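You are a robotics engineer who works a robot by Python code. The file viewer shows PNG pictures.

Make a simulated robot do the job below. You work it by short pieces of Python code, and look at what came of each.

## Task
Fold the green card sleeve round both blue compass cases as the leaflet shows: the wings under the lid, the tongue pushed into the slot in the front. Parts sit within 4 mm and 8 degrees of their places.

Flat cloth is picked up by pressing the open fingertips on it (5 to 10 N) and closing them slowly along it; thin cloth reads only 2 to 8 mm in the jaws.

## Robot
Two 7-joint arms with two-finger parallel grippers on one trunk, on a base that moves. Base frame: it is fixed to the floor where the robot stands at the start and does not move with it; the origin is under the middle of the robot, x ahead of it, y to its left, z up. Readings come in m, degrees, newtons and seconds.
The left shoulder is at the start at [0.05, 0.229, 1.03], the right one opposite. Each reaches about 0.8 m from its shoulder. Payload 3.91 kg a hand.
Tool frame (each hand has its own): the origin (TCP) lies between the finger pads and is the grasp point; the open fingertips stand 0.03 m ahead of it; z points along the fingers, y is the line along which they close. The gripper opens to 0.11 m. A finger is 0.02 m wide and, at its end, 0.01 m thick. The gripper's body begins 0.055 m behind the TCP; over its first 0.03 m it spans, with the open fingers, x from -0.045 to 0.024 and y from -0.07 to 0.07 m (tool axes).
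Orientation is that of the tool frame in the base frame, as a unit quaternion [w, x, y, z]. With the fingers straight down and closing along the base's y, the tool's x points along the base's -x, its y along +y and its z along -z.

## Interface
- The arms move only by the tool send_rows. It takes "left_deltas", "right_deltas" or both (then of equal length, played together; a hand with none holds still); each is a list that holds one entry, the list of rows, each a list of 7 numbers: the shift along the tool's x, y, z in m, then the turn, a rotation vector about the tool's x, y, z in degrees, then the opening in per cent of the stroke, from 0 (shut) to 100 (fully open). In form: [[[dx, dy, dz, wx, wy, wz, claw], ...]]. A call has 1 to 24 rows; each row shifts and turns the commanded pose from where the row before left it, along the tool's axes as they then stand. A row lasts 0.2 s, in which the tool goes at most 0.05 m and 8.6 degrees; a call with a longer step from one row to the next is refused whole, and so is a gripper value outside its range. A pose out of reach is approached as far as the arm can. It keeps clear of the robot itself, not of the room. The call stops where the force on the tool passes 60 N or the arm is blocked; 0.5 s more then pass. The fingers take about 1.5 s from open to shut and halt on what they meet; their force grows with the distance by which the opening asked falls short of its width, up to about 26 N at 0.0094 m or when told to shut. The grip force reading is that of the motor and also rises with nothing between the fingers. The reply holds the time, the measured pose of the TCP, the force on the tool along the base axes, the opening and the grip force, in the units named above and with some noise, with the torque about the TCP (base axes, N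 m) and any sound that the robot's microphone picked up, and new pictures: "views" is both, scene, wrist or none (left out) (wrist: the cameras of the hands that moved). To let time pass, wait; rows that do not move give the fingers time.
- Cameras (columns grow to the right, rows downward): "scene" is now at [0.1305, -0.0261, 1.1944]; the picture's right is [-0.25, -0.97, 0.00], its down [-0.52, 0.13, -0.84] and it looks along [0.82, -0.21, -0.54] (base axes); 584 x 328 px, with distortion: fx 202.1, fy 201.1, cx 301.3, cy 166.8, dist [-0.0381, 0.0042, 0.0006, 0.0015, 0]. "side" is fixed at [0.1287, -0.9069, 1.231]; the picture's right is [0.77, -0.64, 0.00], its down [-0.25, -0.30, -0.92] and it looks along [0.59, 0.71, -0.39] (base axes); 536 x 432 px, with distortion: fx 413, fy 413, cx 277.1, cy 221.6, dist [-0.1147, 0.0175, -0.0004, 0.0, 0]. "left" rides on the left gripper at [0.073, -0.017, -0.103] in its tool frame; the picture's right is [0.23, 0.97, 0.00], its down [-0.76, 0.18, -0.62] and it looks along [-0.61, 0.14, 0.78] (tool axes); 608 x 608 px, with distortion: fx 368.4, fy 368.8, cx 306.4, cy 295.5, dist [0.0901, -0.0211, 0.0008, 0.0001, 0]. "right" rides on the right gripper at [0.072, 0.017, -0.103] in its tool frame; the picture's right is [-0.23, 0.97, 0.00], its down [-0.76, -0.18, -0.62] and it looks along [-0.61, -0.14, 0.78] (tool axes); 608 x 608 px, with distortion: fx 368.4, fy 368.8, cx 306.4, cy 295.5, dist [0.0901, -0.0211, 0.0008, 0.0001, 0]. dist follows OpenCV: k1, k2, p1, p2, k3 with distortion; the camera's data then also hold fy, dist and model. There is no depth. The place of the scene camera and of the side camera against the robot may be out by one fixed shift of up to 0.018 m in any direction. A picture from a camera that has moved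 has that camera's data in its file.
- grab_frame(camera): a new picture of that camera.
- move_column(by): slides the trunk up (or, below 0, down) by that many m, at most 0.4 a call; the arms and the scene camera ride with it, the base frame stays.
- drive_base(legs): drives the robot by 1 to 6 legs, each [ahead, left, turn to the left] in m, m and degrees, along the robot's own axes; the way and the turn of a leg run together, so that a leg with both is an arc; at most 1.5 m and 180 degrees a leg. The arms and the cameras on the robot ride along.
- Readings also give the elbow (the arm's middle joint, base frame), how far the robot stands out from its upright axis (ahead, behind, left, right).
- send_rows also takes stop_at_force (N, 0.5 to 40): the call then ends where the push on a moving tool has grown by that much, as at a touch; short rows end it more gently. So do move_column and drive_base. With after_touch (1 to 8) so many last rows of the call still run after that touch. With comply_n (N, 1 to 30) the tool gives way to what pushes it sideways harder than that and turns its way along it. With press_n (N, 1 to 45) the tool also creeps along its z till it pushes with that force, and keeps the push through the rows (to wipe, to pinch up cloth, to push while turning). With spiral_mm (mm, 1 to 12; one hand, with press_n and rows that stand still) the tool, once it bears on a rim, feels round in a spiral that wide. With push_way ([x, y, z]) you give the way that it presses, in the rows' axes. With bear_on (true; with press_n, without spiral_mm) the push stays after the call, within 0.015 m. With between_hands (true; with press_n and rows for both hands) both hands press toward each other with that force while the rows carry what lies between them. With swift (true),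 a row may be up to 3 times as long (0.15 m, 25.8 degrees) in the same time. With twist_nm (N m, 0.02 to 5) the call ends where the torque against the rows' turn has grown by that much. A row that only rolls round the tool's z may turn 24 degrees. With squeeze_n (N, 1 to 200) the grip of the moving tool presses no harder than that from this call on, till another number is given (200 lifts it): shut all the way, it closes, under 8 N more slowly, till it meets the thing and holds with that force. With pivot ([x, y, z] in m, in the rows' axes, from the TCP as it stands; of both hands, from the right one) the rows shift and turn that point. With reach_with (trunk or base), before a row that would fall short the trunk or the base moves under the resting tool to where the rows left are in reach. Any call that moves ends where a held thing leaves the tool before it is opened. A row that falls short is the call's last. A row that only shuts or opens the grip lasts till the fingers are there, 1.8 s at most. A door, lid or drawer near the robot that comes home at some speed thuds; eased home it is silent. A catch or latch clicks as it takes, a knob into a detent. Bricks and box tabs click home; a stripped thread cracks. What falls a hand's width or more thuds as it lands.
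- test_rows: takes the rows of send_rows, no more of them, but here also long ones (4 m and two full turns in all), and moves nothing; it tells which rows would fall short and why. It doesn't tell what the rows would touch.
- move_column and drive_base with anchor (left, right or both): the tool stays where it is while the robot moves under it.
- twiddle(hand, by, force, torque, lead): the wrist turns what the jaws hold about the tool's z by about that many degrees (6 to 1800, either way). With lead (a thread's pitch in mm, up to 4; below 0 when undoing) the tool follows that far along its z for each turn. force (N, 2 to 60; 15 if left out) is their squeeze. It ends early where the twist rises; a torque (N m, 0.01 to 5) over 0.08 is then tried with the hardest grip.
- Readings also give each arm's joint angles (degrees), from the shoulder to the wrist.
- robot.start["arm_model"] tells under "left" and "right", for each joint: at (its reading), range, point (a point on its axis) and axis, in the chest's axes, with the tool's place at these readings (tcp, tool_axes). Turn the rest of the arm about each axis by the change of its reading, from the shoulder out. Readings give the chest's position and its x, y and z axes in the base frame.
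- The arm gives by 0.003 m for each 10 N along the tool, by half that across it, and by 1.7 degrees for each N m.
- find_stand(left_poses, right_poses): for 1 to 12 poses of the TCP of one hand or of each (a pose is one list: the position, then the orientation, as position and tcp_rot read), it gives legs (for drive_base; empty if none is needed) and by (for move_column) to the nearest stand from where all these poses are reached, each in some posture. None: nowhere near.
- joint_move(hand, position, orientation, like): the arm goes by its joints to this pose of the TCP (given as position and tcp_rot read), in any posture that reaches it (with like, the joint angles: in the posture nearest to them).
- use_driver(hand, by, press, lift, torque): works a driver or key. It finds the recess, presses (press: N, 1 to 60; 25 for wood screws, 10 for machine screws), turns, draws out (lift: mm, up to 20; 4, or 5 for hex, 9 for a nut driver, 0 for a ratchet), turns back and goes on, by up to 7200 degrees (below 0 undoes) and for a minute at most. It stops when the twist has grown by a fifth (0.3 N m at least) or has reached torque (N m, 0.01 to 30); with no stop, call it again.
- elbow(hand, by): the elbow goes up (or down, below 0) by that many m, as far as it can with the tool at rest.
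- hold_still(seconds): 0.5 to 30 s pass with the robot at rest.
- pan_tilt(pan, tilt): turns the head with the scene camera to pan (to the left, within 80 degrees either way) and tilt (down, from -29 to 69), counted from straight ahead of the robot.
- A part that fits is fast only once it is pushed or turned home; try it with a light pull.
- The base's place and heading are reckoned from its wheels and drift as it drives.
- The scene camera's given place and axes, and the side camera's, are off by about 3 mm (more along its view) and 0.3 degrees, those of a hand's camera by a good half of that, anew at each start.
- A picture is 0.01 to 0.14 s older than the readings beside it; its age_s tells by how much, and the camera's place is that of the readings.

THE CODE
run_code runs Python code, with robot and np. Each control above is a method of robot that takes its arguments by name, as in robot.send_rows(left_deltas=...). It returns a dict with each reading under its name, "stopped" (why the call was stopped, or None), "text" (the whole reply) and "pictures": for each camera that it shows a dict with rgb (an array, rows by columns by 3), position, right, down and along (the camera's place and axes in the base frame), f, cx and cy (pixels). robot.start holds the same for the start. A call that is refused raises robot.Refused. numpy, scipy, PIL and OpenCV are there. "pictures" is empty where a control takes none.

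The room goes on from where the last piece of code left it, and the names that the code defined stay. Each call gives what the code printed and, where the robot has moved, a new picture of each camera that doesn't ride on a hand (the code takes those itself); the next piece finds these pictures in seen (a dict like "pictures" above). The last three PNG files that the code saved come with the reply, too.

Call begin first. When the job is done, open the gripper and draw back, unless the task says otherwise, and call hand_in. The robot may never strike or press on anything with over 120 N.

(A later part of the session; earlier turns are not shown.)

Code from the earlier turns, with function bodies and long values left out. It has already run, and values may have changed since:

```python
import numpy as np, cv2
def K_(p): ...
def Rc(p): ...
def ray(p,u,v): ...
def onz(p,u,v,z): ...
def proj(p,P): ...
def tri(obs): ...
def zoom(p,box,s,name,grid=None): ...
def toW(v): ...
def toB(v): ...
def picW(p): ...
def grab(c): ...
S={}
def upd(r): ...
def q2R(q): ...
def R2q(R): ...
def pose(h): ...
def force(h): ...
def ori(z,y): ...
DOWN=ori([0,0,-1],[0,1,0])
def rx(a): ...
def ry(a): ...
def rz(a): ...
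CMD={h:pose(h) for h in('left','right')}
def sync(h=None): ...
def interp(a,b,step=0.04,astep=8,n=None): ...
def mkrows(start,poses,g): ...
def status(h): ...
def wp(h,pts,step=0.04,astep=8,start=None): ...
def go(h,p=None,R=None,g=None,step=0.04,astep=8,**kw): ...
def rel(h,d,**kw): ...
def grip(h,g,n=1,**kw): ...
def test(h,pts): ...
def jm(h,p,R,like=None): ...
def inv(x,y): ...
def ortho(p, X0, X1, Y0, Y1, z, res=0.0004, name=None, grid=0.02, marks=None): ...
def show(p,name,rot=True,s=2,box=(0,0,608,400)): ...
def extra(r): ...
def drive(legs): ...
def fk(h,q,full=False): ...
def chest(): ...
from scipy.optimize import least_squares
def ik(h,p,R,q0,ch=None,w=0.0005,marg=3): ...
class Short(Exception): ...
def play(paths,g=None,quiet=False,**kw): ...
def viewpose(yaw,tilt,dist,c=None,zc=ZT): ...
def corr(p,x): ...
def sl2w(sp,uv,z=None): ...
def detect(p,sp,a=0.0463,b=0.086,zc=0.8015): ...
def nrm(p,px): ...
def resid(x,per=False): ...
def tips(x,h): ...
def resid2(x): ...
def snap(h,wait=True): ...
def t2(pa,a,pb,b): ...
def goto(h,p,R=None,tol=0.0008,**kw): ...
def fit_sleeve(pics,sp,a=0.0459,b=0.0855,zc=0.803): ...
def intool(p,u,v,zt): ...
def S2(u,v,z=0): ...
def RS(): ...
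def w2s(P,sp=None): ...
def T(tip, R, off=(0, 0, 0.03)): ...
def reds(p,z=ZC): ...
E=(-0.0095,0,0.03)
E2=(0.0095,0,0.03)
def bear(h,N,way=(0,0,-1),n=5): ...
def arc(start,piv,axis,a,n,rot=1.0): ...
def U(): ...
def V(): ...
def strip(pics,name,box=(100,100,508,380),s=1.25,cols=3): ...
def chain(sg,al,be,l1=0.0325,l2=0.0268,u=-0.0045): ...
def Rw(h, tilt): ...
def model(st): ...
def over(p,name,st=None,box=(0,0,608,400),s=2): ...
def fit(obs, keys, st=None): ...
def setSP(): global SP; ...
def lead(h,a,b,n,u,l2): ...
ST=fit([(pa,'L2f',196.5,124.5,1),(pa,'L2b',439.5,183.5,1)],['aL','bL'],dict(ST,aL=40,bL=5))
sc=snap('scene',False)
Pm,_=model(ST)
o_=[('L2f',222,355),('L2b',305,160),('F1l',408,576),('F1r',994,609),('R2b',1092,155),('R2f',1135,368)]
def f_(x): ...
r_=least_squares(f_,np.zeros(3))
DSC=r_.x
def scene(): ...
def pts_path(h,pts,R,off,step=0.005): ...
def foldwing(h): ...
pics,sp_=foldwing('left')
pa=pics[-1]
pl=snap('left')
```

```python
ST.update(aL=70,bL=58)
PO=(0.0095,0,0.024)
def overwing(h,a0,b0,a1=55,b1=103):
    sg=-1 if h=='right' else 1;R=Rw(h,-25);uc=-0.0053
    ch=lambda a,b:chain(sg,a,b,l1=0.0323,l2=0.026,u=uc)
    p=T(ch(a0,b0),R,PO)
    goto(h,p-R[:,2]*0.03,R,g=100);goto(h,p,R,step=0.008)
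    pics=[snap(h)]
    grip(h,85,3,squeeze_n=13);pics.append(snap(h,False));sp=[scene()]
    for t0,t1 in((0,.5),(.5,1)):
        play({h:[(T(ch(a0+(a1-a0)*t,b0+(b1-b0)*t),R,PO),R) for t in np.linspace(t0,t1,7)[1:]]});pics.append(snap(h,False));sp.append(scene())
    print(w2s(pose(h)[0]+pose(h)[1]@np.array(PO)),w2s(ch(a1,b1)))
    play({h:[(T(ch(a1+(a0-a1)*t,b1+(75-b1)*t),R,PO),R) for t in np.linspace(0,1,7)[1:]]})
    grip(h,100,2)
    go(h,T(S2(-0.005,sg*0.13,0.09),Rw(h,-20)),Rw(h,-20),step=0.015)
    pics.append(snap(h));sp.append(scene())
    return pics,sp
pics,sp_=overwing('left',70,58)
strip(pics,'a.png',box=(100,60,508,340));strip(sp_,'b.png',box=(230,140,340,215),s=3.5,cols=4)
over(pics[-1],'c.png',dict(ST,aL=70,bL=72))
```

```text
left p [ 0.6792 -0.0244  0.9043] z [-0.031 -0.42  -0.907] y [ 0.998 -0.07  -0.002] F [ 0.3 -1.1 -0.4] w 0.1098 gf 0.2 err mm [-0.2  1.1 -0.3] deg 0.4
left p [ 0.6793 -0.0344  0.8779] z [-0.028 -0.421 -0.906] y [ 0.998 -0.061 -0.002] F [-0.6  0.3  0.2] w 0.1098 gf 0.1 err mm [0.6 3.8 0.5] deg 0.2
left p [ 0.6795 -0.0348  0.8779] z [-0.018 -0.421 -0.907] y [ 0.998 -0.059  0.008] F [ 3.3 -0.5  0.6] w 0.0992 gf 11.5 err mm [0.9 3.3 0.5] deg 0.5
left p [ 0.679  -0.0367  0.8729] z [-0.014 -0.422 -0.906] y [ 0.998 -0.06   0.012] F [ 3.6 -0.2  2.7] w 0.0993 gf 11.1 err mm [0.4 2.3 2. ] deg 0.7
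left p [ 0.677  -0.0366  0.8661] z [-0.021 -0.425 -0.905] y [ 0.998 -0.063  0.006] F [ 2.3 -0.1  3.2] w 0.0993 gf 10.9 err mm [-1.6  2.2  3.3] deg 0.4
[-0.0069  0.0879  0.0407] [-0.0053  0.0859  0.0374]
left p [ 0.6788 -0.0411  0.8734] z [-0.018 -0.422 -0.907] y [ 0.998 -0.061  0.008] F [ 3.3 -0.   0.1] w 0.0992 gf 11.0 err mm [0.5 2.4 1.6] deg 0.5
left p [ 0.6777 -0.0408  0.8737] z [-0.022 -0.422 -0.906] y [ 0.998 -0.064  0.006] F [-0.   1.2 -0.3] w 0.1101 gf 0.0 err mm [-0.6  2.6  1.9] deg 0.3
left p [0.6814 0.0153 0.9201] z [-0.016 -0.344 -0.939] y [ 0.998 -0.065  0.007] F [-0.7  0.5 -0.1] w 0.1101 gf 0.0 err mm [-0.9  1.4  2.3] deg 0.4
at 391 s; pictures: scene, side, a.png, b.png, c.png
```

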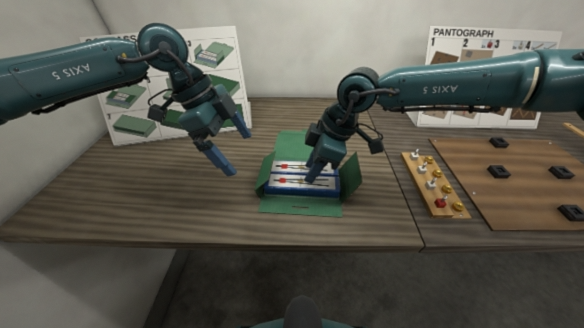

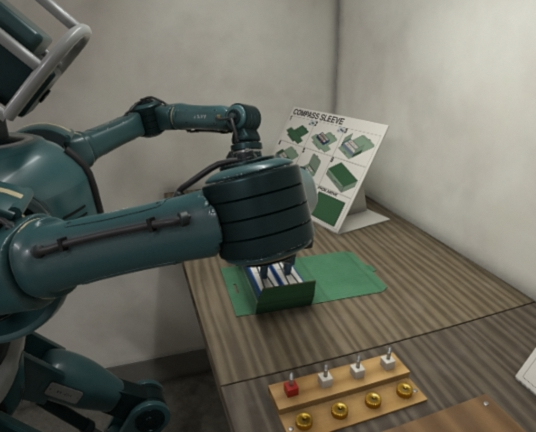

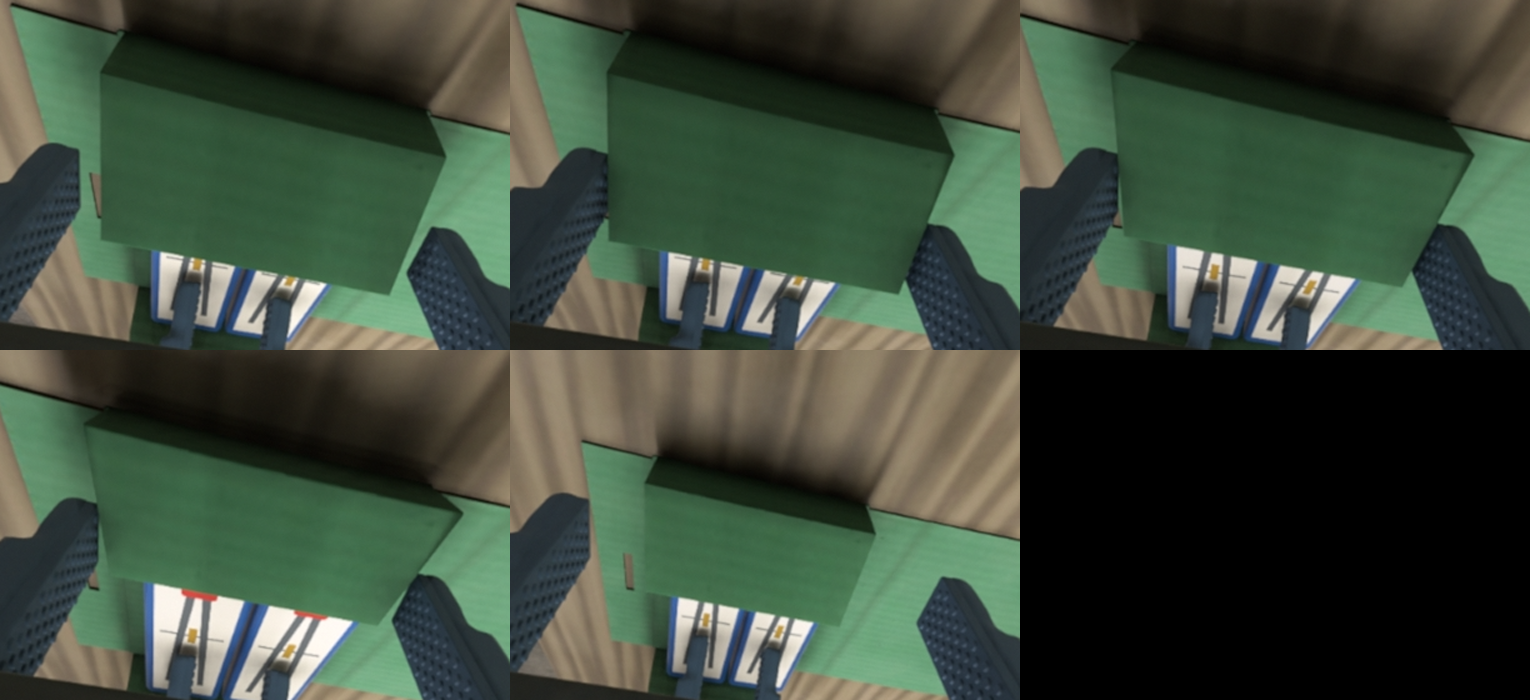

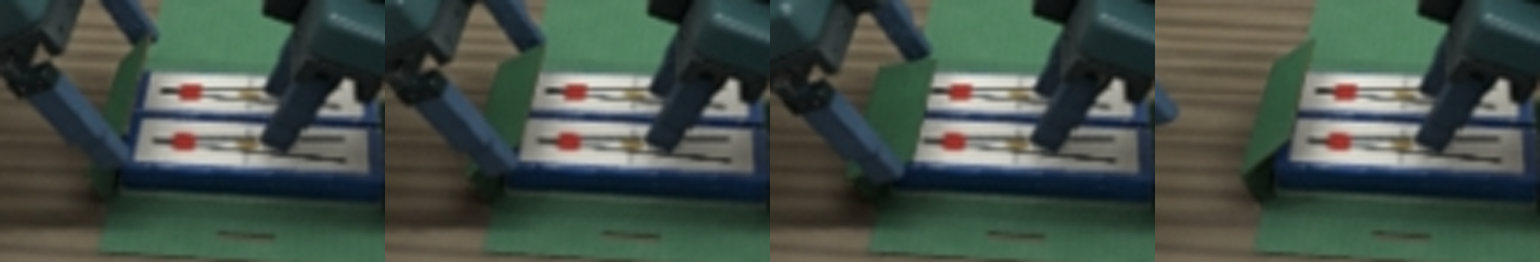

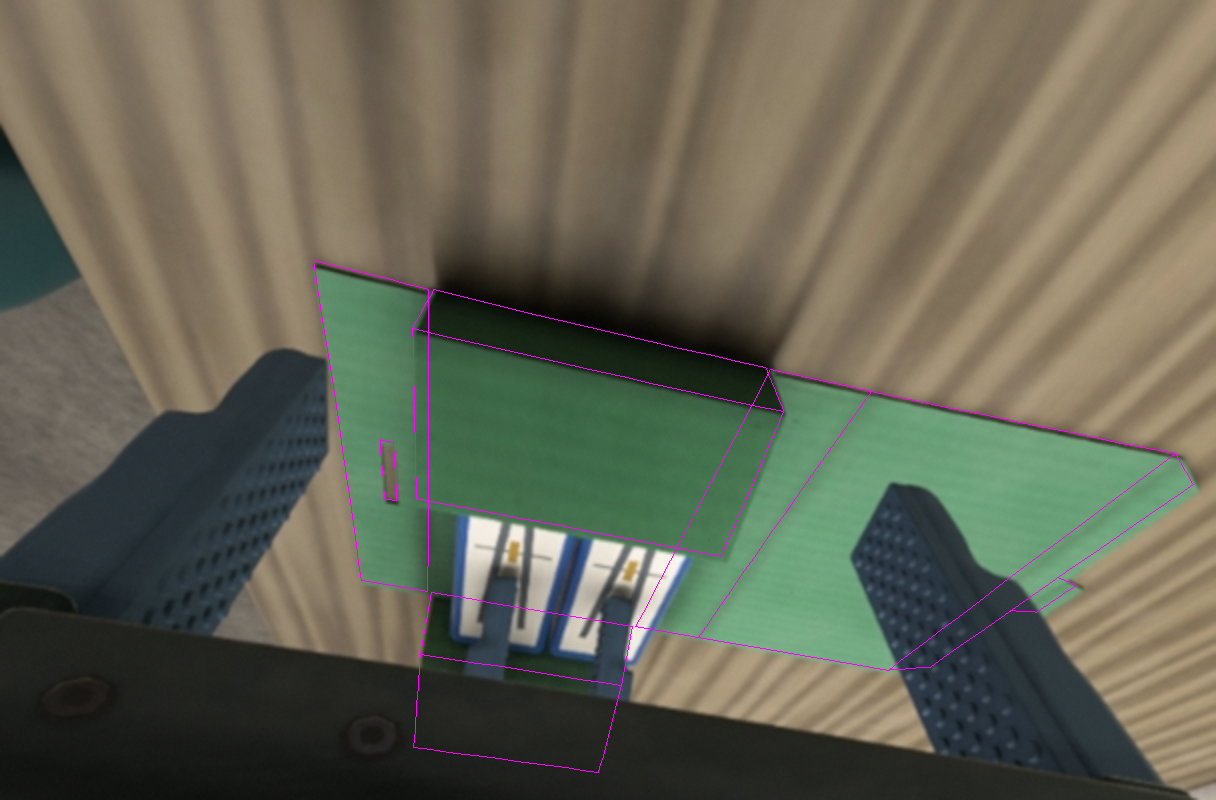

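```python
sc=sp_[-1]
ST=fit([(sc,'L2b',275.1,151.4,1),(sc,'L2f',267.4,180.9,1),(sc,'L1f',254.9,190,1),(pics[-1],'L2b',726,557),(pics[-1],'L2f',416,500),(pics[-1],'L1b',784,412),(pics[-1],'L1f',415,331)],['aL','bL'])
def release(h,up=0.03):
    sync(h);rel(h,[0,0,0.016],step=0.003,quiet=True);sync(h);rel(h,[0,0,up],quiet=True)
def hold(h,v,N=22,tilt=-20,u=0.0):
    R=Rw(h,tilt)
    go(h,T(S2(u,v,0.10),R,E2),R,g=33,quiet=True)
    goto(h,T(S2(u,v,0.038),R,E2),R,step=0.015)
    rel(h,[0,0,-0.015],step=0.001,stop_at_force=3)
    bear(h,N,n=8)
release('right',0.05)
go('right',T(S2(-0.005,-0.15,0.11),Rw('right',-20)),Rw('right',-20),g=100)
pr=snap('right');over(pr,'a.png')
go('left',T(S2(0,0.10,0.11),Rw('left',-15),E2),Rw('left',-15),g=33)
hold('left',0.020,tilt=-15)
pl=snap('left');over(pl,'b.png')
over(scene(),'c.png',box=(200,130,380,225),s=7)
```

```text
{'aL': 69.8, 'bL': 68.3} res [ 0.7 -0.3  1.2 -1.  -0.6  0.5 -1.   0.9 -0.7  0.3  0.  -0.2 -1.2 -1.4]
right p [ 0.6616 -0.2867  0.9385] z [ 0.024  0.347 -0.937] y [-0.998  0.061 -0.003] F [-0.3  0.1 -0.1] w 0.11 gf 0.0 err mm [-1.5 -0.6  0.7] deg 0.4
left p [ 0.6845 -0.025   0.9436] z [-0.017 -0.256 -0.966] y [ 0.998 -0.063 -0.001] F [ 0.   0.2 -0.1] w 0.0926 gf 0.0 err mm [-0.1  3.   2.6] deg 0.1
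left p [ 0.6794 -0.1079  0.8711] z [-0.022 -0.265 -0.964] y [ 0.998 -0.064 -0.005] F [-0.  -0.4  0.4] w 0.0362 gf 0.1 err mm [-0.1 -0.1  2.1] deg 0.5
   >> stopped in row 12 (left hand): the force on the tool changed by as much as was asked; the commanded pose now lies on the row's line, as far along as the tool got
left p [ 0.6799 -0.1076  0.8594] z [-0.019 -0.265 -0.964] y [ 0.998 -0.064 -0.002] F [-0.3  0.1  0.7] w 0.0362 gf 0.1 err mm [0.4 0.3 0. ] deg 0.4
left p [ 0.6799 -0.1075  0.859 ] z [-0.015 -0.27  -0.963] y [ 0.998 -0.062  0.002] F [-2.8  2.3 22.8] w 0.0361 gf 0.1 err mm [ 0.4  0.3 -0.4] deg 0.7
at 405 s; pictures: scene, side, a.png, b.png, c.png
```

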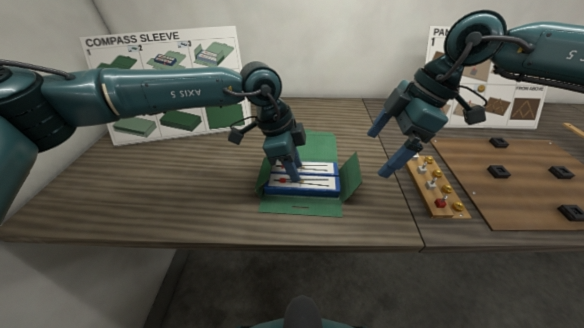

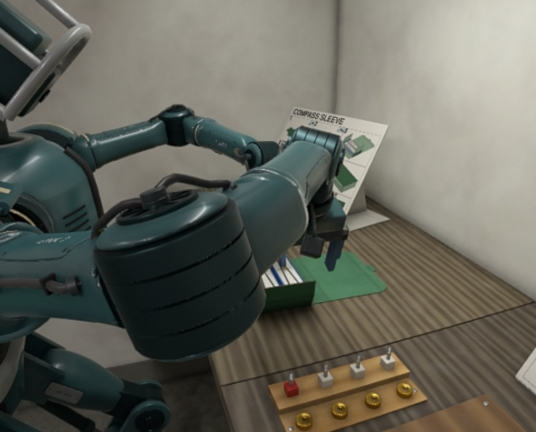

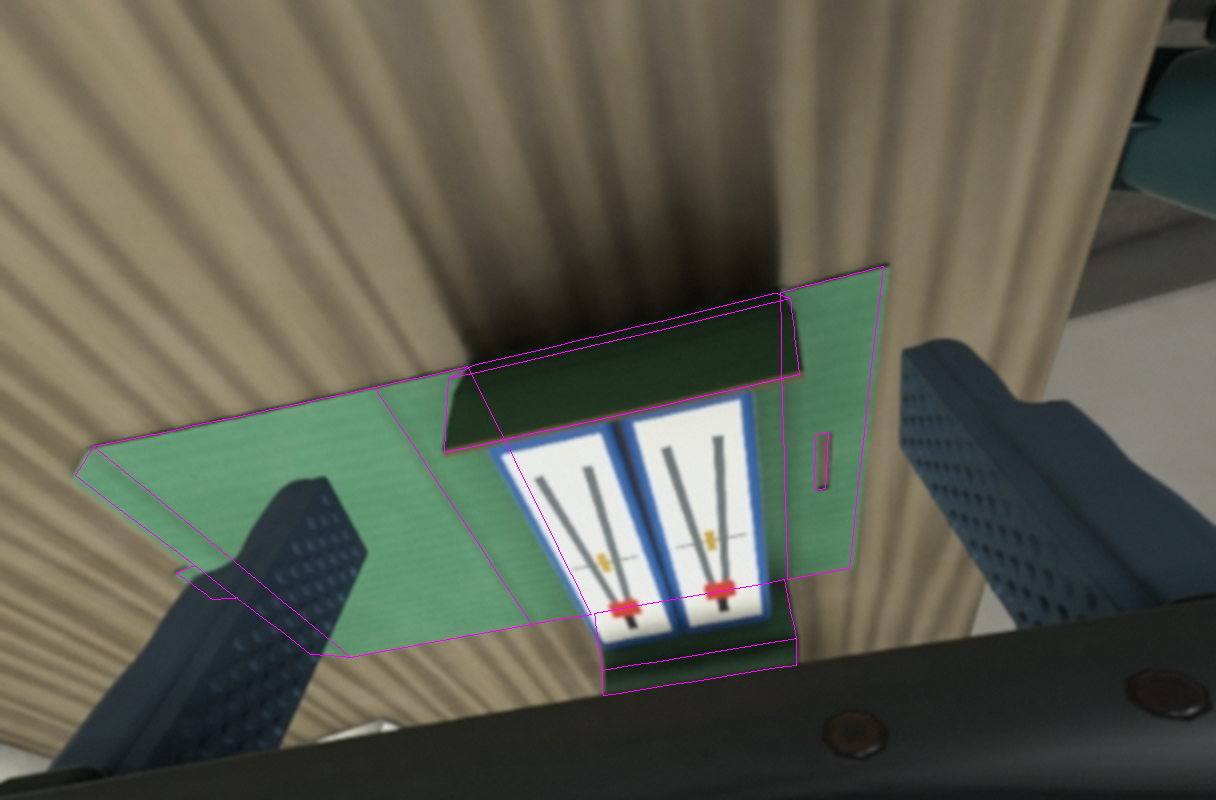

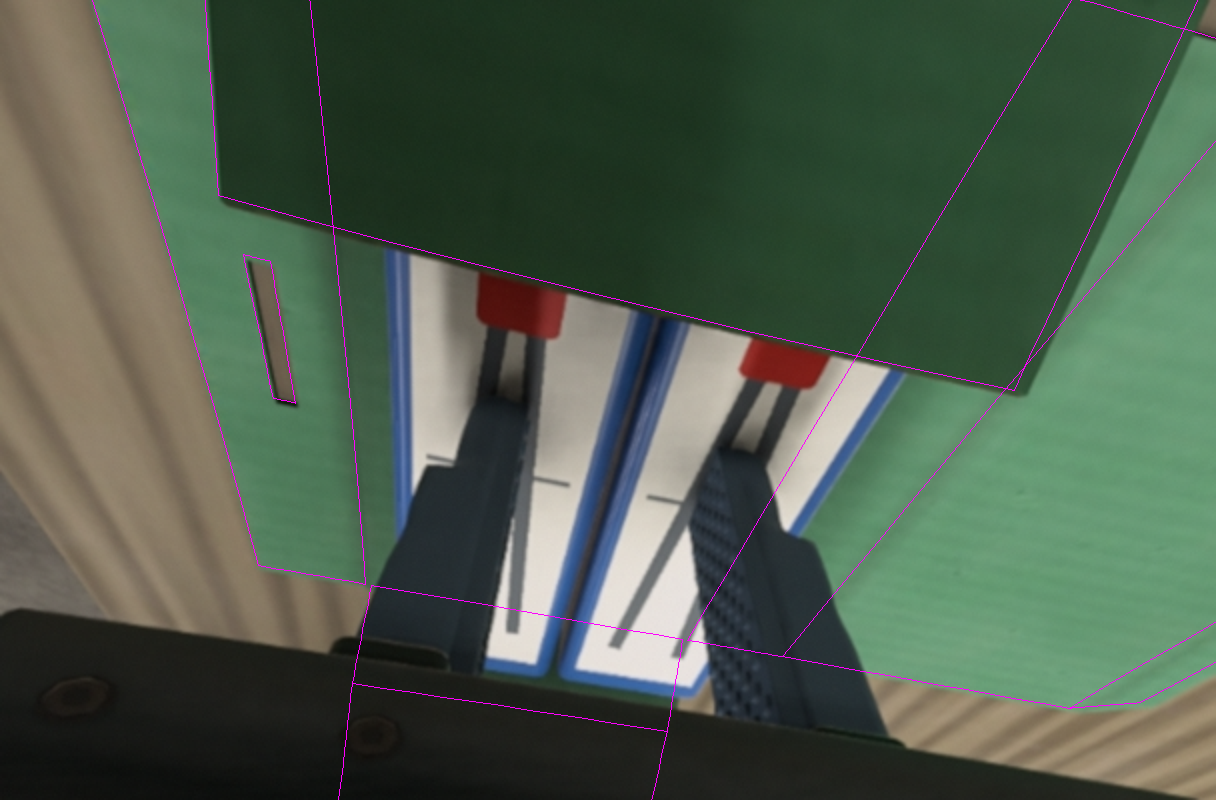

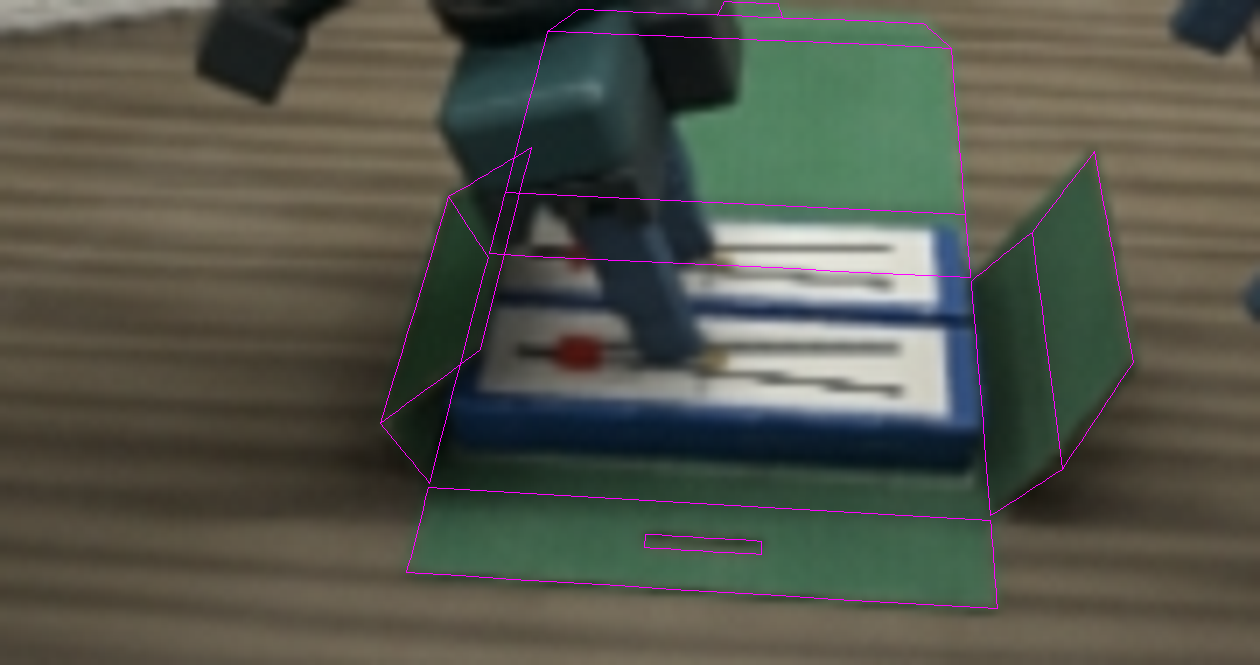

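```python
pics,sp_=foldwing('right')
rel('right',[0,0.0,0.02],step=0.004)
go('right',T(S2(-0.005,-0.13,0.09),Rw('right',-20)),Rw('right',-20),step=0.015,g=100)
pr=snap('right');sc=scene()
strip(sp_+[sc],'a.png',box=(270,140,380,215),s=3.5,cols=4)
over(pr,'b.png',dict(ST,aR=70,bR=58))
over(sc,'c.png',dict(ST,aR=70,bR=58),box=(200,130,380,225),s=7)
```

```text
right p [ 0.6603 -0.3315  0.8751] z [ 0.033  0.339 -0.94 ] y [-0.998  0.068 -0.011] F [ 0.  -1.2  0. ] w 0.0371 gf 0.1 err mm [-0.  -1.7  0.6] deg 0.7
right p [ 0.6629 -0.3095  0.8466] z [ 0.023  0.336 -0.942] y [-0.998  0.061 -0.003] F [0.2 0.8 0.1] w 0.0367 gf 0.0 err mm [ 1.3  0.4 -0.9] deg 0.4
right p [ 0.6669 -0.2348  0.8489] z [ 0.024  0.333 -0.943] y [-0.998  0.063 -0.003] F [ 0.2 -7.9  1.6] w 0.0367 gf 0.2 err mm [ 0.4 -1.8 -0.6] deg 0.5
right p [ 0.6667 -0.2348  0.8487] z [ 0.024  0.331 -0.943] y [-0.998  0.061 -0.004] F [ 0.  -8.3  1.7] w 0.0367 gf 0.1 err mm [ 0.2 -1.7 -0.8] deg 0.7
[-0.0046 -0.09    0.0239]
right p [ 0.668  -0.2068  0.8843] z [ 0.024  0.337 -0.941] y [-0.998  0.061 -0.004] F [ 1.5 -0.4  0.6] w 0.0365 gf 0.1 err mm [-0.   1.4 -0.3] deg 0.4
right p [ 0.6678 -0.2068  0.8841] z [ 0.024  0.338 -0.941] y [-0.998  0.058 -0.004] F [ 0.9 -0.9  0.6] w 0.0365 gf 0.1 err mm [-0.3  1.4 -0.5] deg 0.5
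[-0.0054 -0.0618  0.0595]
right p [ 0.6689 -0.1974  0.8635] z [ 0.024  0.338 -0.941] y [-0.998  0.058 -0.004] F [-0.1 -0.1  3.7] w 0.0365 gf 0.1 err mm [ 0.1 -0.2 -0.5] deg 0.5
right p [ 0.6689 -0.1974  0.8634] z [ 0.024  0.338 -0.941] y [-0.998  0.058 -0.004] F [0.2 0.5 5.5] w 0.0365 gf 0.1 err mm [ 0.1 -0.2 -0.6] deg 0.5
[-0.0049 -0.0523  0.0388]
right p [ 0.6686 -0.1975  0.8836] z [ 0.024  0.338 -0.941] y [-0.998  0.058 -0.004] F [ 0.2 -0.   0.5] w 0.0361 gf 0.0 err mm [-0.2 -0.3 -0.4] deg 0.5
right p [ 0.664  -0.2643  0.9176] z [ 0.021  0.34  -0.94 ] y [-0.998  0.06  -0.   ] F [ 0.4 -0.1 -0.1] w 0.1102 gf 0.1 err mm [-0.4  1.8 -0.2] deg 0.2
at 426 s; pictures: scene, side, a.png, b.png, c.png
```

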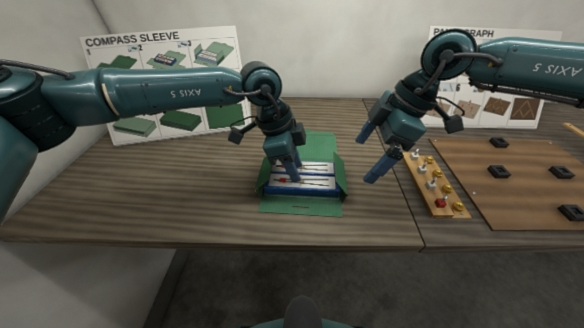

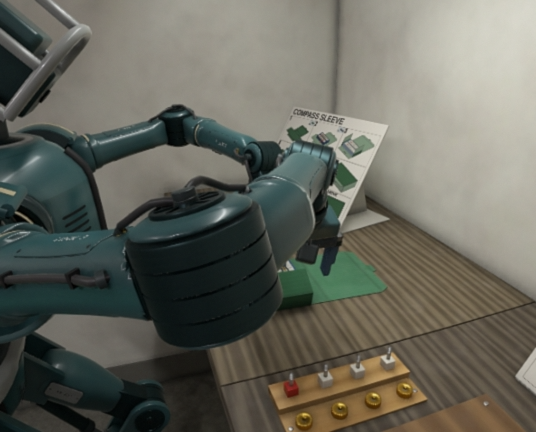

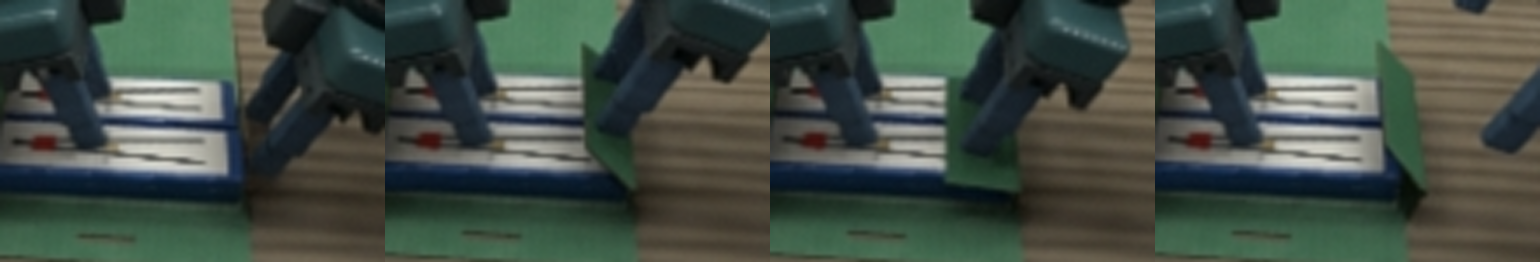

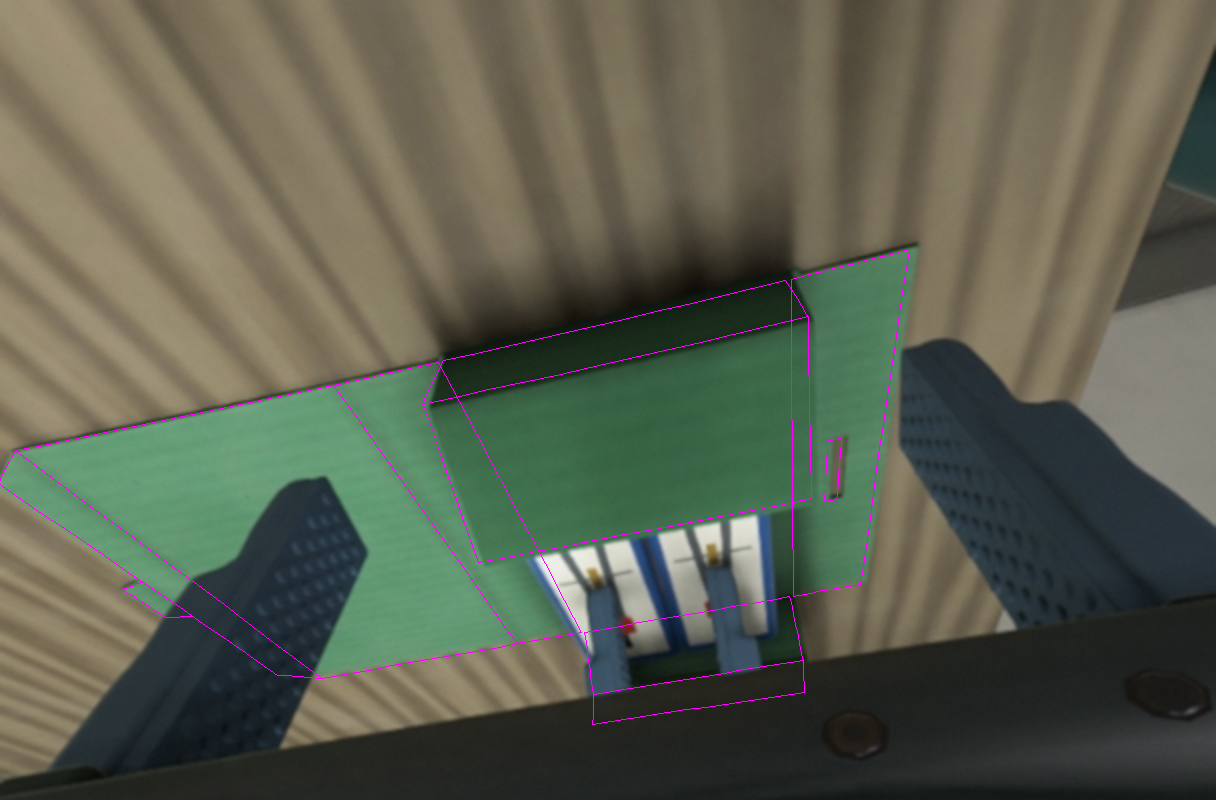

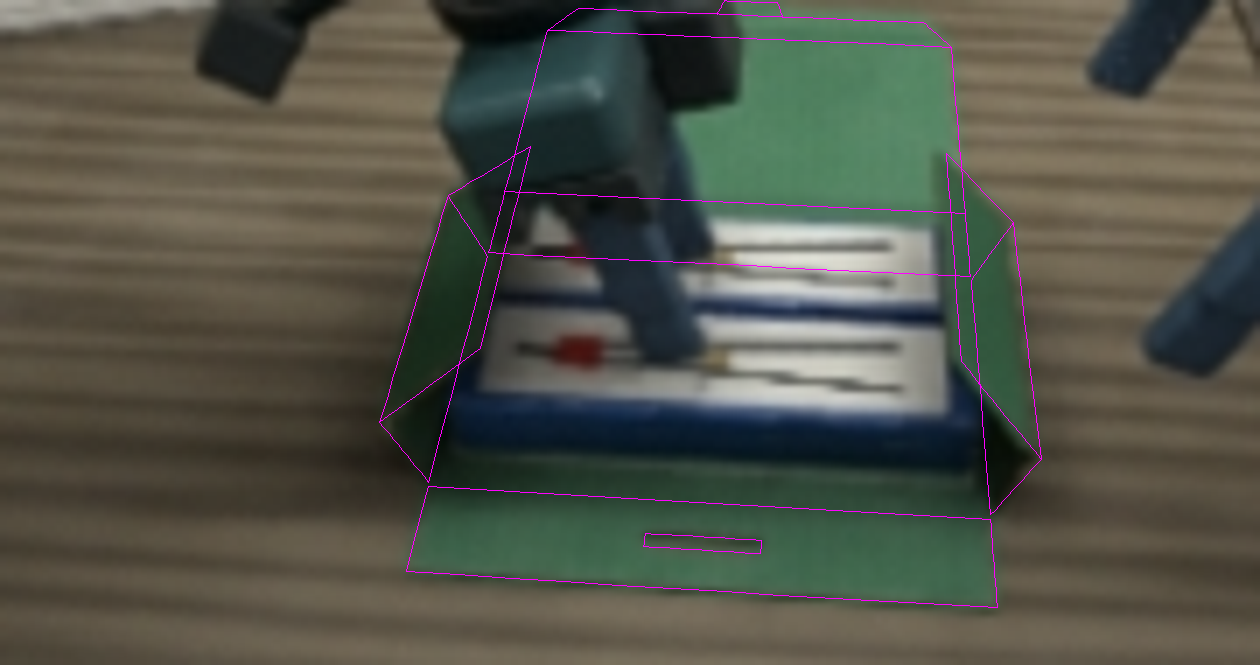

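```python
ST=fit([(sc,'R2b',935,152,7,np.array([200,130])),(sc,'R2f',950,366,7,np.array([200,130])),(sc,'R1f',1042,458,7,np.array([200,130])),(pr,'R1f',813,317),(pr,'R1b',430,408)],['aR','bR'],dict(ST,aR=70,bR=60))
pics,sp_=overwing('right',ST['aR'],ST['bR'],55,100)
strip(sp_,'b.png',box=(270,140,380,215),s=3.5,cols=4)
over(pics[-1],'a.png',dict(ST,aR=70,bR=70))
over(sp_[-1],'c.png',dict(ST,aR=70,bR=70),box=(200,130,380,225),s=7)
```

```text
{'aR': 71.6, 'bR': 60.1} res [ 0.2  0.6  0.  -0.2 -0.5  0.1 -2.3  1.6 -3.  -0.5]
right p [ 0.6652 -0.2257  0.9014] z [ 0.029  0.421 -0.906] y [-0.998  0.068 -0.   ] F [0.5 0.1 0.5] w 0.1102 gf 0.0 err mm [-1.6 -1.2 -2.4] deg 0.3
right p [ 0.6674 -0.2115  0.8773] z [ 0.023  0.42  -0.907] y [-0.998  0.058  0.001] F [ 0.6 -0.7 -0.1] w 0.1102 gf 0.0 err mm [-0.1  0.4  0.7] deg 0.4
right p [ 0.6674 -0.2115  0.8769] z [ 0.022  0.421 -0.907] y [-0.998  0.057  0.003] F [-0.4 -0.5  1. ] w 0.098 gf 12.1 err mm [-0.1  0.4  0.3] deg 0.4
right p [ 0.6683 -0.2113  0.8721] z [ 0.023  0.42  -0.907] y [-0.998  0.058  0.001] F [ 0.7 -0.1  2.7] w 0.098 gf 12.8 err mm [0.8 1.3 1.2] deg 0.4
right p [ 0.667  -0.2126  0.865 ] z [ 0.023  0.42  -0.907] y [-0.998  0.058  0.001] F [-1.3  0.1  2.3] w 0.098 gf 12.4 err mm [-0.4  1.3  1. ] deg 0.4
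[-0.0059 -0.0853  0.0396] [-0.0053 -0.0865  0.0386]
right p [ 0.6692 -0.2073  0.8718] z [ 0.027  0.42  -0.907] y [-0.998  0.061 -0.001] F [0.3 0.7 0.5] w 0.098 gf 12.2 err mm [1.3 0.2 0.3] deg 0.2
right p [ 0.6693 -0.2071  0.8718] z [ 0.018  0.421 -0.907] y [-0.998  0.059  0.008] F [0.  0.8 0. ] w 0.11 gf 0.1 err mm [1.5 0.3 0.3] deg 0.5
right p [ 0.6648 -0.2658  0.9181] z [ 0.015  0.342 -0.94 ] y [-0.998  0.059  0.006] F [0.  0.5 0. ] w 0.11 gf 0.0 err mm [0.4 0.2 0.3] deg 0.4
at 439 s; pictures: scene, side, b.png, a.png, c.png
```

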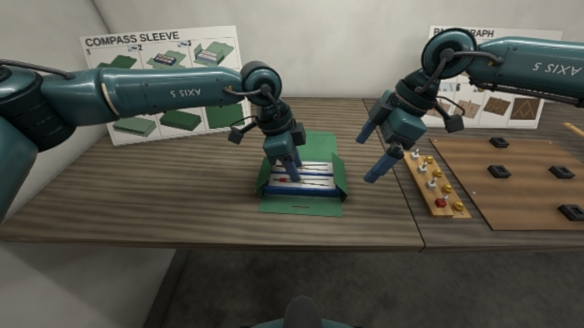

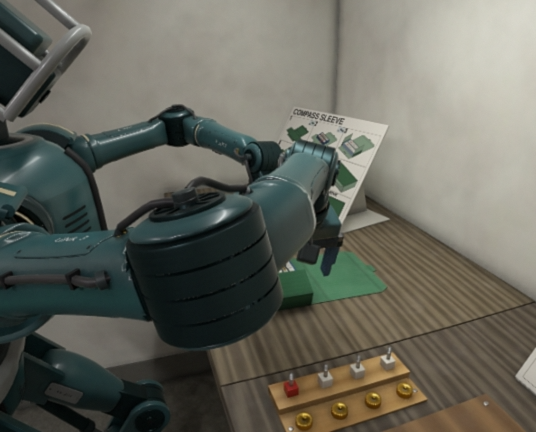

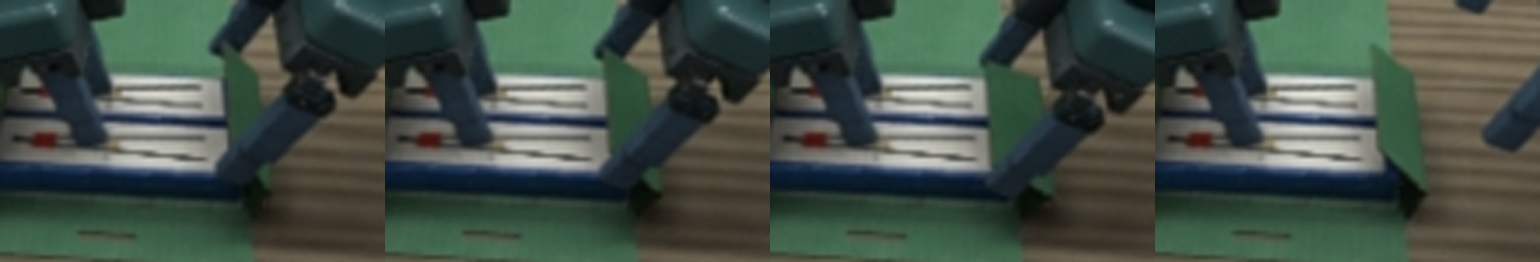

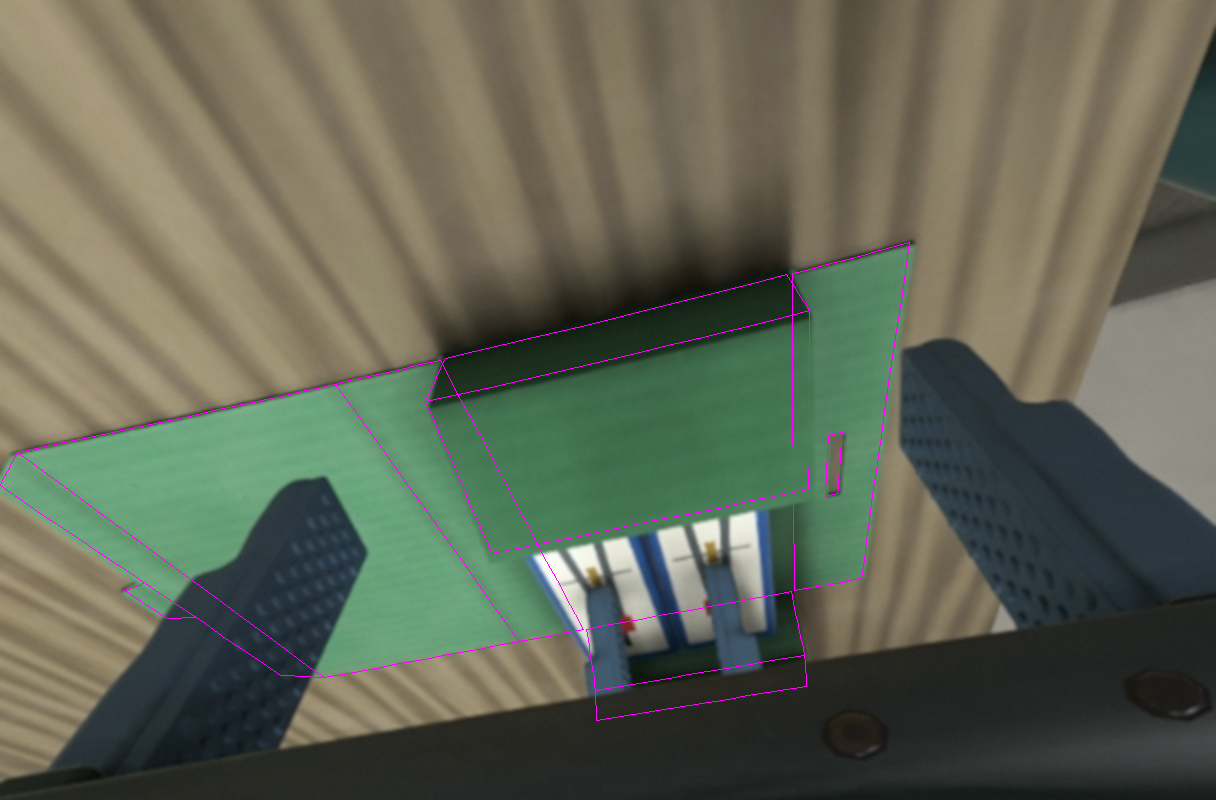

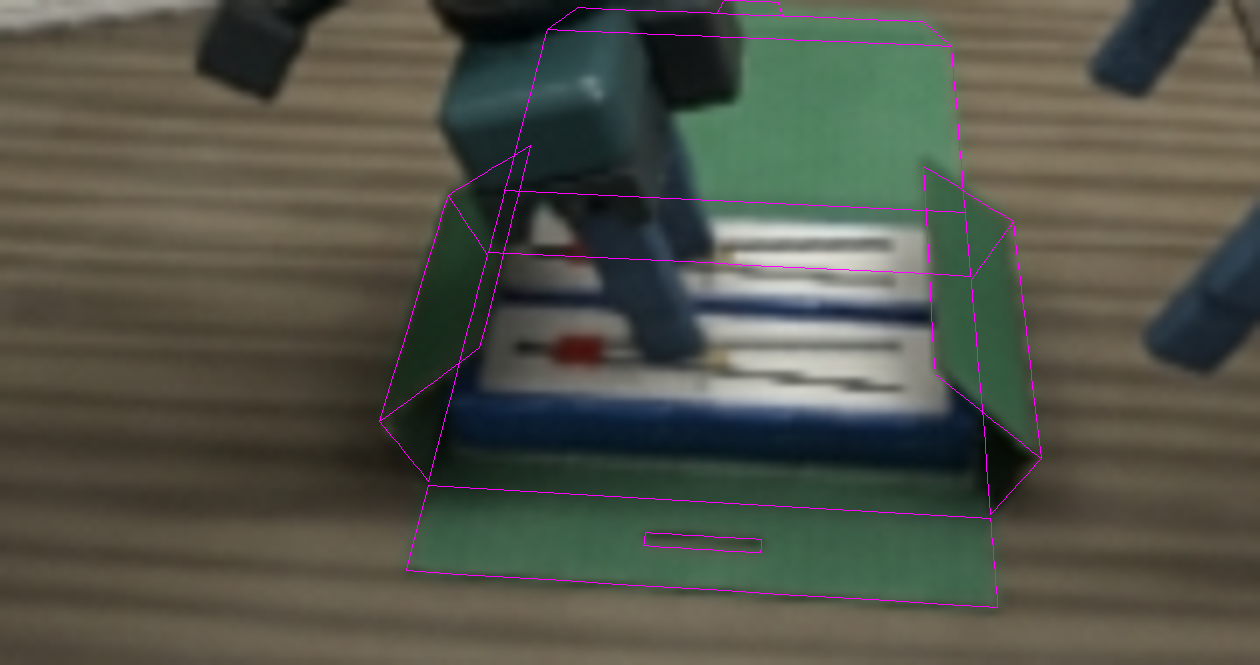

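```python
ST.update(aR=71,bR=68)
play({'right':wp('right',[([0.62,-0.36,0.98],rz(-270)@DOWN),([0.60,-0.36,0.98],rz(-180)@DOWN),([0.58,-0.36,0.98],rz(-90)@DOWN),([0.56,-0.36,0.98],RS()@DOWN)])},g={'right':100})
release('left',0.07)
RH=RS()@ry(20)@rz(180)@DOWN
test('left',[(T(S2(0.023,0,0.12),RH,E2),RH),(T(S2(0.023,0,0.03),RH,E2),RH)])
go('left',T(S2(0.023,0,0.12),RH,E2),RH,g=100)
pl=snap('left');over(pl,'a.png');print(reds(pl))
grip('left',50,2)
goto('left',T(S2(0.023,0,0.038),RH,E2),RH,step=0.015)
rel('left',[0,0,-0.015],step=0.001,stop_at_force=3)
bear('left',32,n=10)
pl=snap('left');over(pl,'b.png');print(S['left_joint angles'],toW(S['left_elbow']))
```

```text
right p [ 0.5615 -0.3589  0.9816] z [-0.006 -0.003 -1.   ] y [ 0.061  0.998 -0.003] F [ 0.4 -0.4  0. ] w 0.11 gf 0.0 err mm [1.5 1.1 1.6] deg 0.4
every row is in reach
left p [ 0.7018 -0.1271  0.9516] z [-0.34   0.026 -0.94 ] y [-0.068 -0.998 -0.003] F [ 0.7  0.3 -0.9] w 0.1094 gf 0.0 err mm [-0.8  0.9  0.6] deg 0.3
[[-20.1, 41.8], [26.1, 43.4]]
left p [ 0.7018 -0.1272  0.9516] z [-0.34   0.026 -0.94 ] y [-0.068 -0.998 -0.003] F [0.3 0.  0.2] w 0.0555 gf 0.1 err mm [-0.8  0.8  0.6] deg 0.3
left p [ 0.7026 -0.1279  0.8697] z [-0.34   0.026 -0.94 ] y [-0.066 -0.998 -0.003] F [-0.4  0.  -0.1] w 0.0555 gf 0.0 err mm [-0.   0.1  0.7] deg 0.2
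   >> stopped in row 12 (left hand): the force on the tool changed by as much as was asked; the commanded pose now lies on the row's line, as far along as the tool got
left p [ 0.7018 -0.1277  0.8611] z [-0.34   0.024 -0.94 ] y [-0.058 -0.998 -0.005] F [ 0.  -0.3  0.5] w 0.0552 gf 0.1 err mm [-0.8  0.2  0. ] deg 0.4
left p [ 0.7018 -0.1277  0.8606] z [-0.336  0.021 -0.942] y [-0.059 -0.998 -0.001] F [-2.5  4.1 32.3] w 0.0553 gf 0.0 err mm [-0.8  0.2 -0.5] deg 0.4
[94.8, 3.3, -96.8, 58.9, -66.8, 99.3, 52.2] [0.5781 0.0991 1.0499]
at 465 s; pictures: scene, side, a.png, b.png
```

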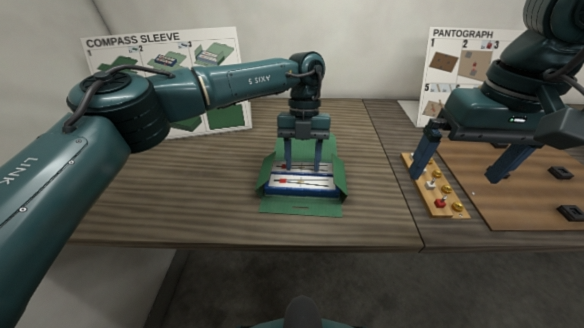

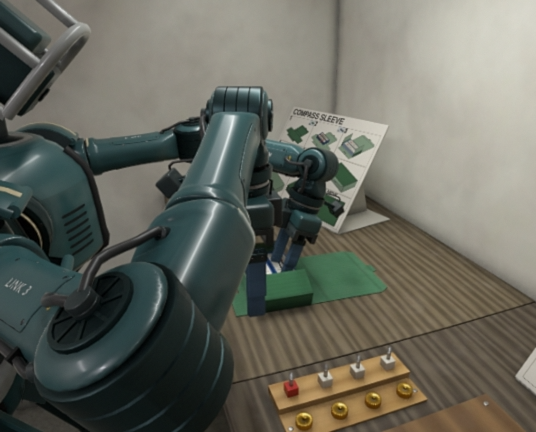

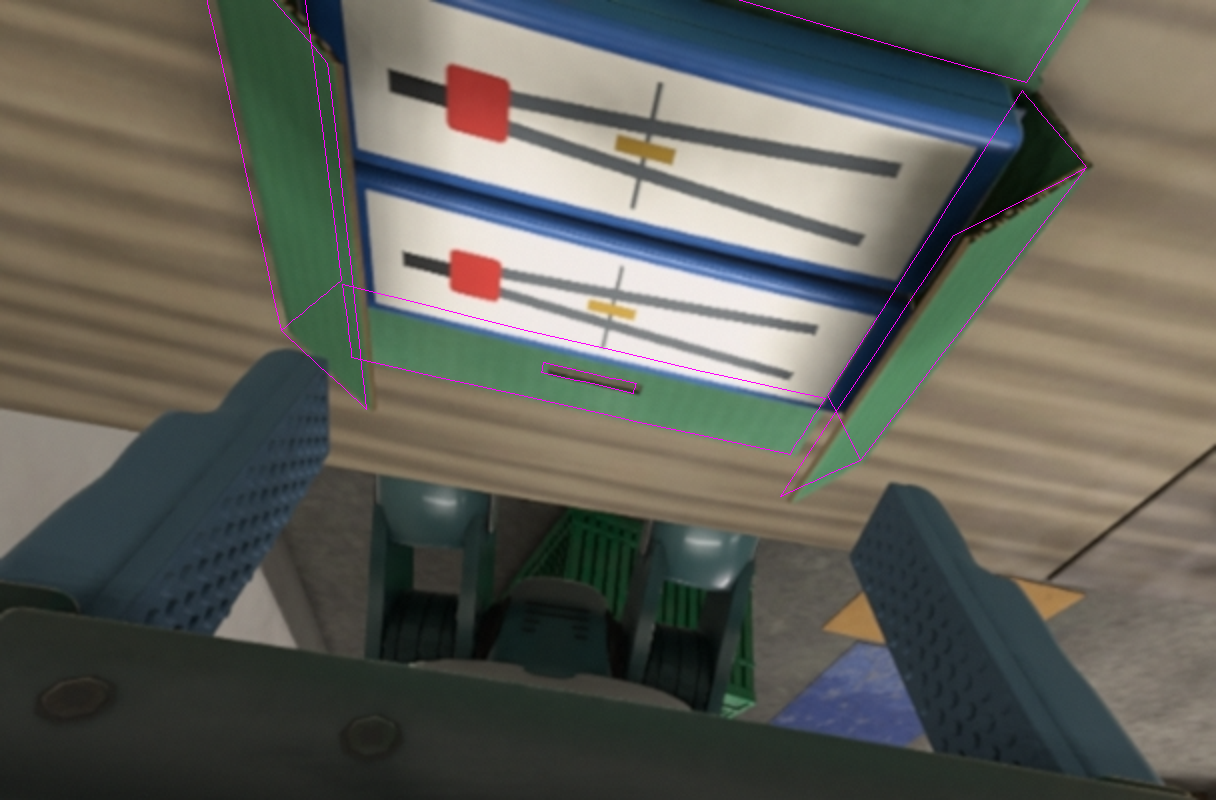

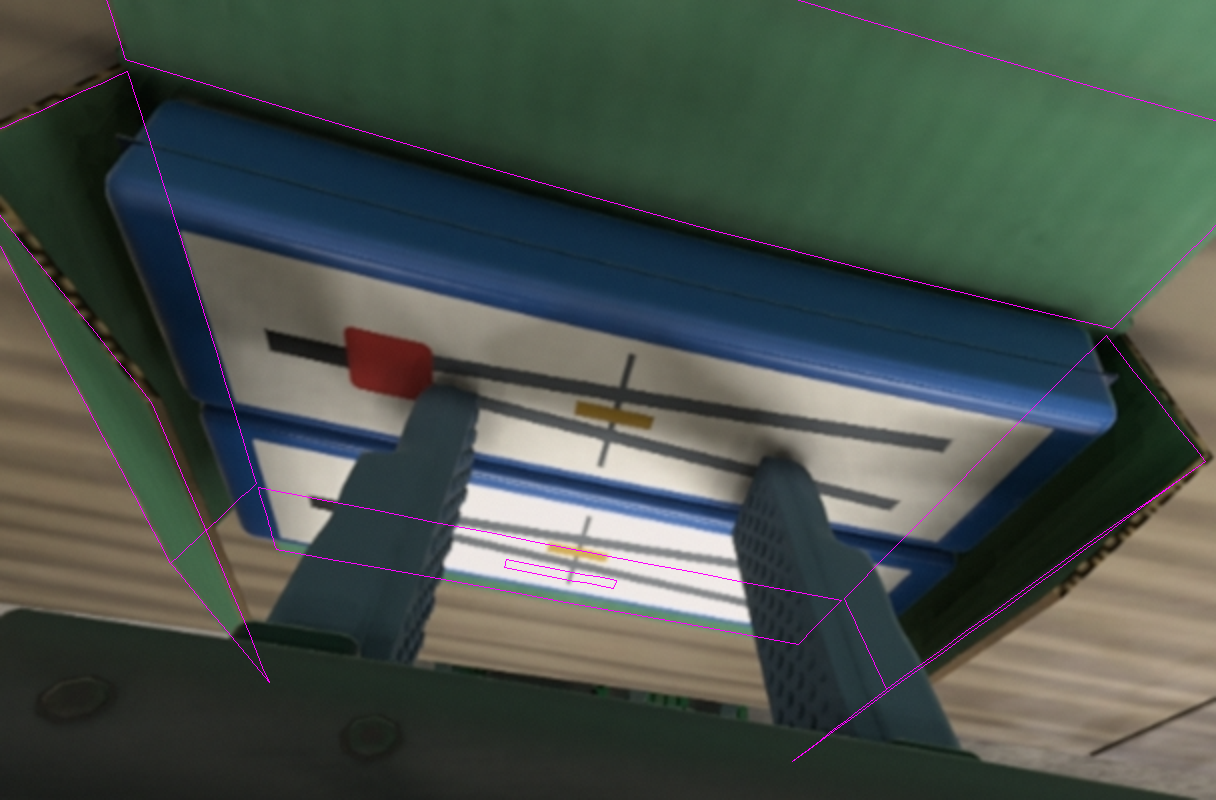

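```python
RF=RS()@ry(2)@DOWN
go('right',T(S2(-0.115,-0.10,0.10),RF,E),RF,g=33)
go('right',T(S2(-0.110,0,0.06),RF,E),RF)
goto('right',T(S2(-0.099,0,0.008),RF,E),RF,step=0.01)
rel('right',[0,0,-0.012],step=0.001,stop_at_force=3)
pr=snap('right');over(pr,'a.png')
def tipS(h,off=E): p,R=pose(h);return w2s(p+R@np.array(off))
print(tipS('right'))
r=go('right',CMD['right'][0]+U()*0.010,step=0.0005,stop_at_force=4)
print(tipS('right'));pr=snap('right');over(pr,'b.png');status('right');status('left')
```

```text
right p [ 0.5488 -0.2165  0.93  ] z [-0.04  -0.006 -0.999] y [ 0.063  0.998 -0.008] F [-0.4  0.9 -0.3] w 0.0807 gf 0.0 err mm [0.  1.8 0.1] deg 0.5
right p [ 0.5605 -0.1189  0.8895] z [-0.038 -0.002 -0.999] y [ 0.065  0.998 -0.004] F [ 0.3 -1.   0.3] w 0.05 gf 0.1 err mm [ 0.4 -0.1 -0.4] deg 0.3
right p [ 0.5731 -0.1182  0.838 ] z [-0.031  0.006 -1.   ] y [0.065 0.998 0.003] F [ 0.1 -0.6  0.4] w 0.036 gf 0.0 err mm [2.  1.4 0.1] deg 0.3
   >> stopped in row 9 (right hand): the force on the tool changed by as much as was asked; the commanded pose now lies on the row's line, as far along as the tool got
right p [ 0.5728 -0.1179  0.8312] z [-0.031  0.006 -1.   ] y [0.065 0.998 0.003] F [-0.1 -0.8 -0.7] w 0.036 gf 0.0 err mm [1.7 1.7 0. ] deg 0.3
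[-0.0973  0.0019  0.0013]
   >> stopped in row 15 (right hand): the force on the tool changed by as much as was asked; the commanded pose now lies on the row's line, as far along as the tool got
right p [ 0.5772 -0.1183  0.8314] z [-0.031  0.006 -1.   ] y [0.065 0.998 0.003] F [-0.4  0.3  0. ] w 0.036 gf 0.2 err mm [0.1 1.7 0.2] deg 0.3
[-0.0929  0.0018  0.0015]
right p [ 0.5772 -0.1181  0.8314] z [-0.031  0.006 -1.   ] y [0.065 0.998 0.003] F [-0.3 -0.5  0.9] w 0.036 gf 0.1 err mm [0.2 1.8 0.2] deg 0.3
left p [ 0.7018 -0.1277  0.8607] z [-0.336  0.019 -0.942] y [-0.059 -0.998  0.001] F [-2.5  4.1 32.2] w 0.0553 gf 0.0 err mm [0.  0.  0.1] deg 0.1
at 477 s; pictures: scene, side, a.png, b.png
```

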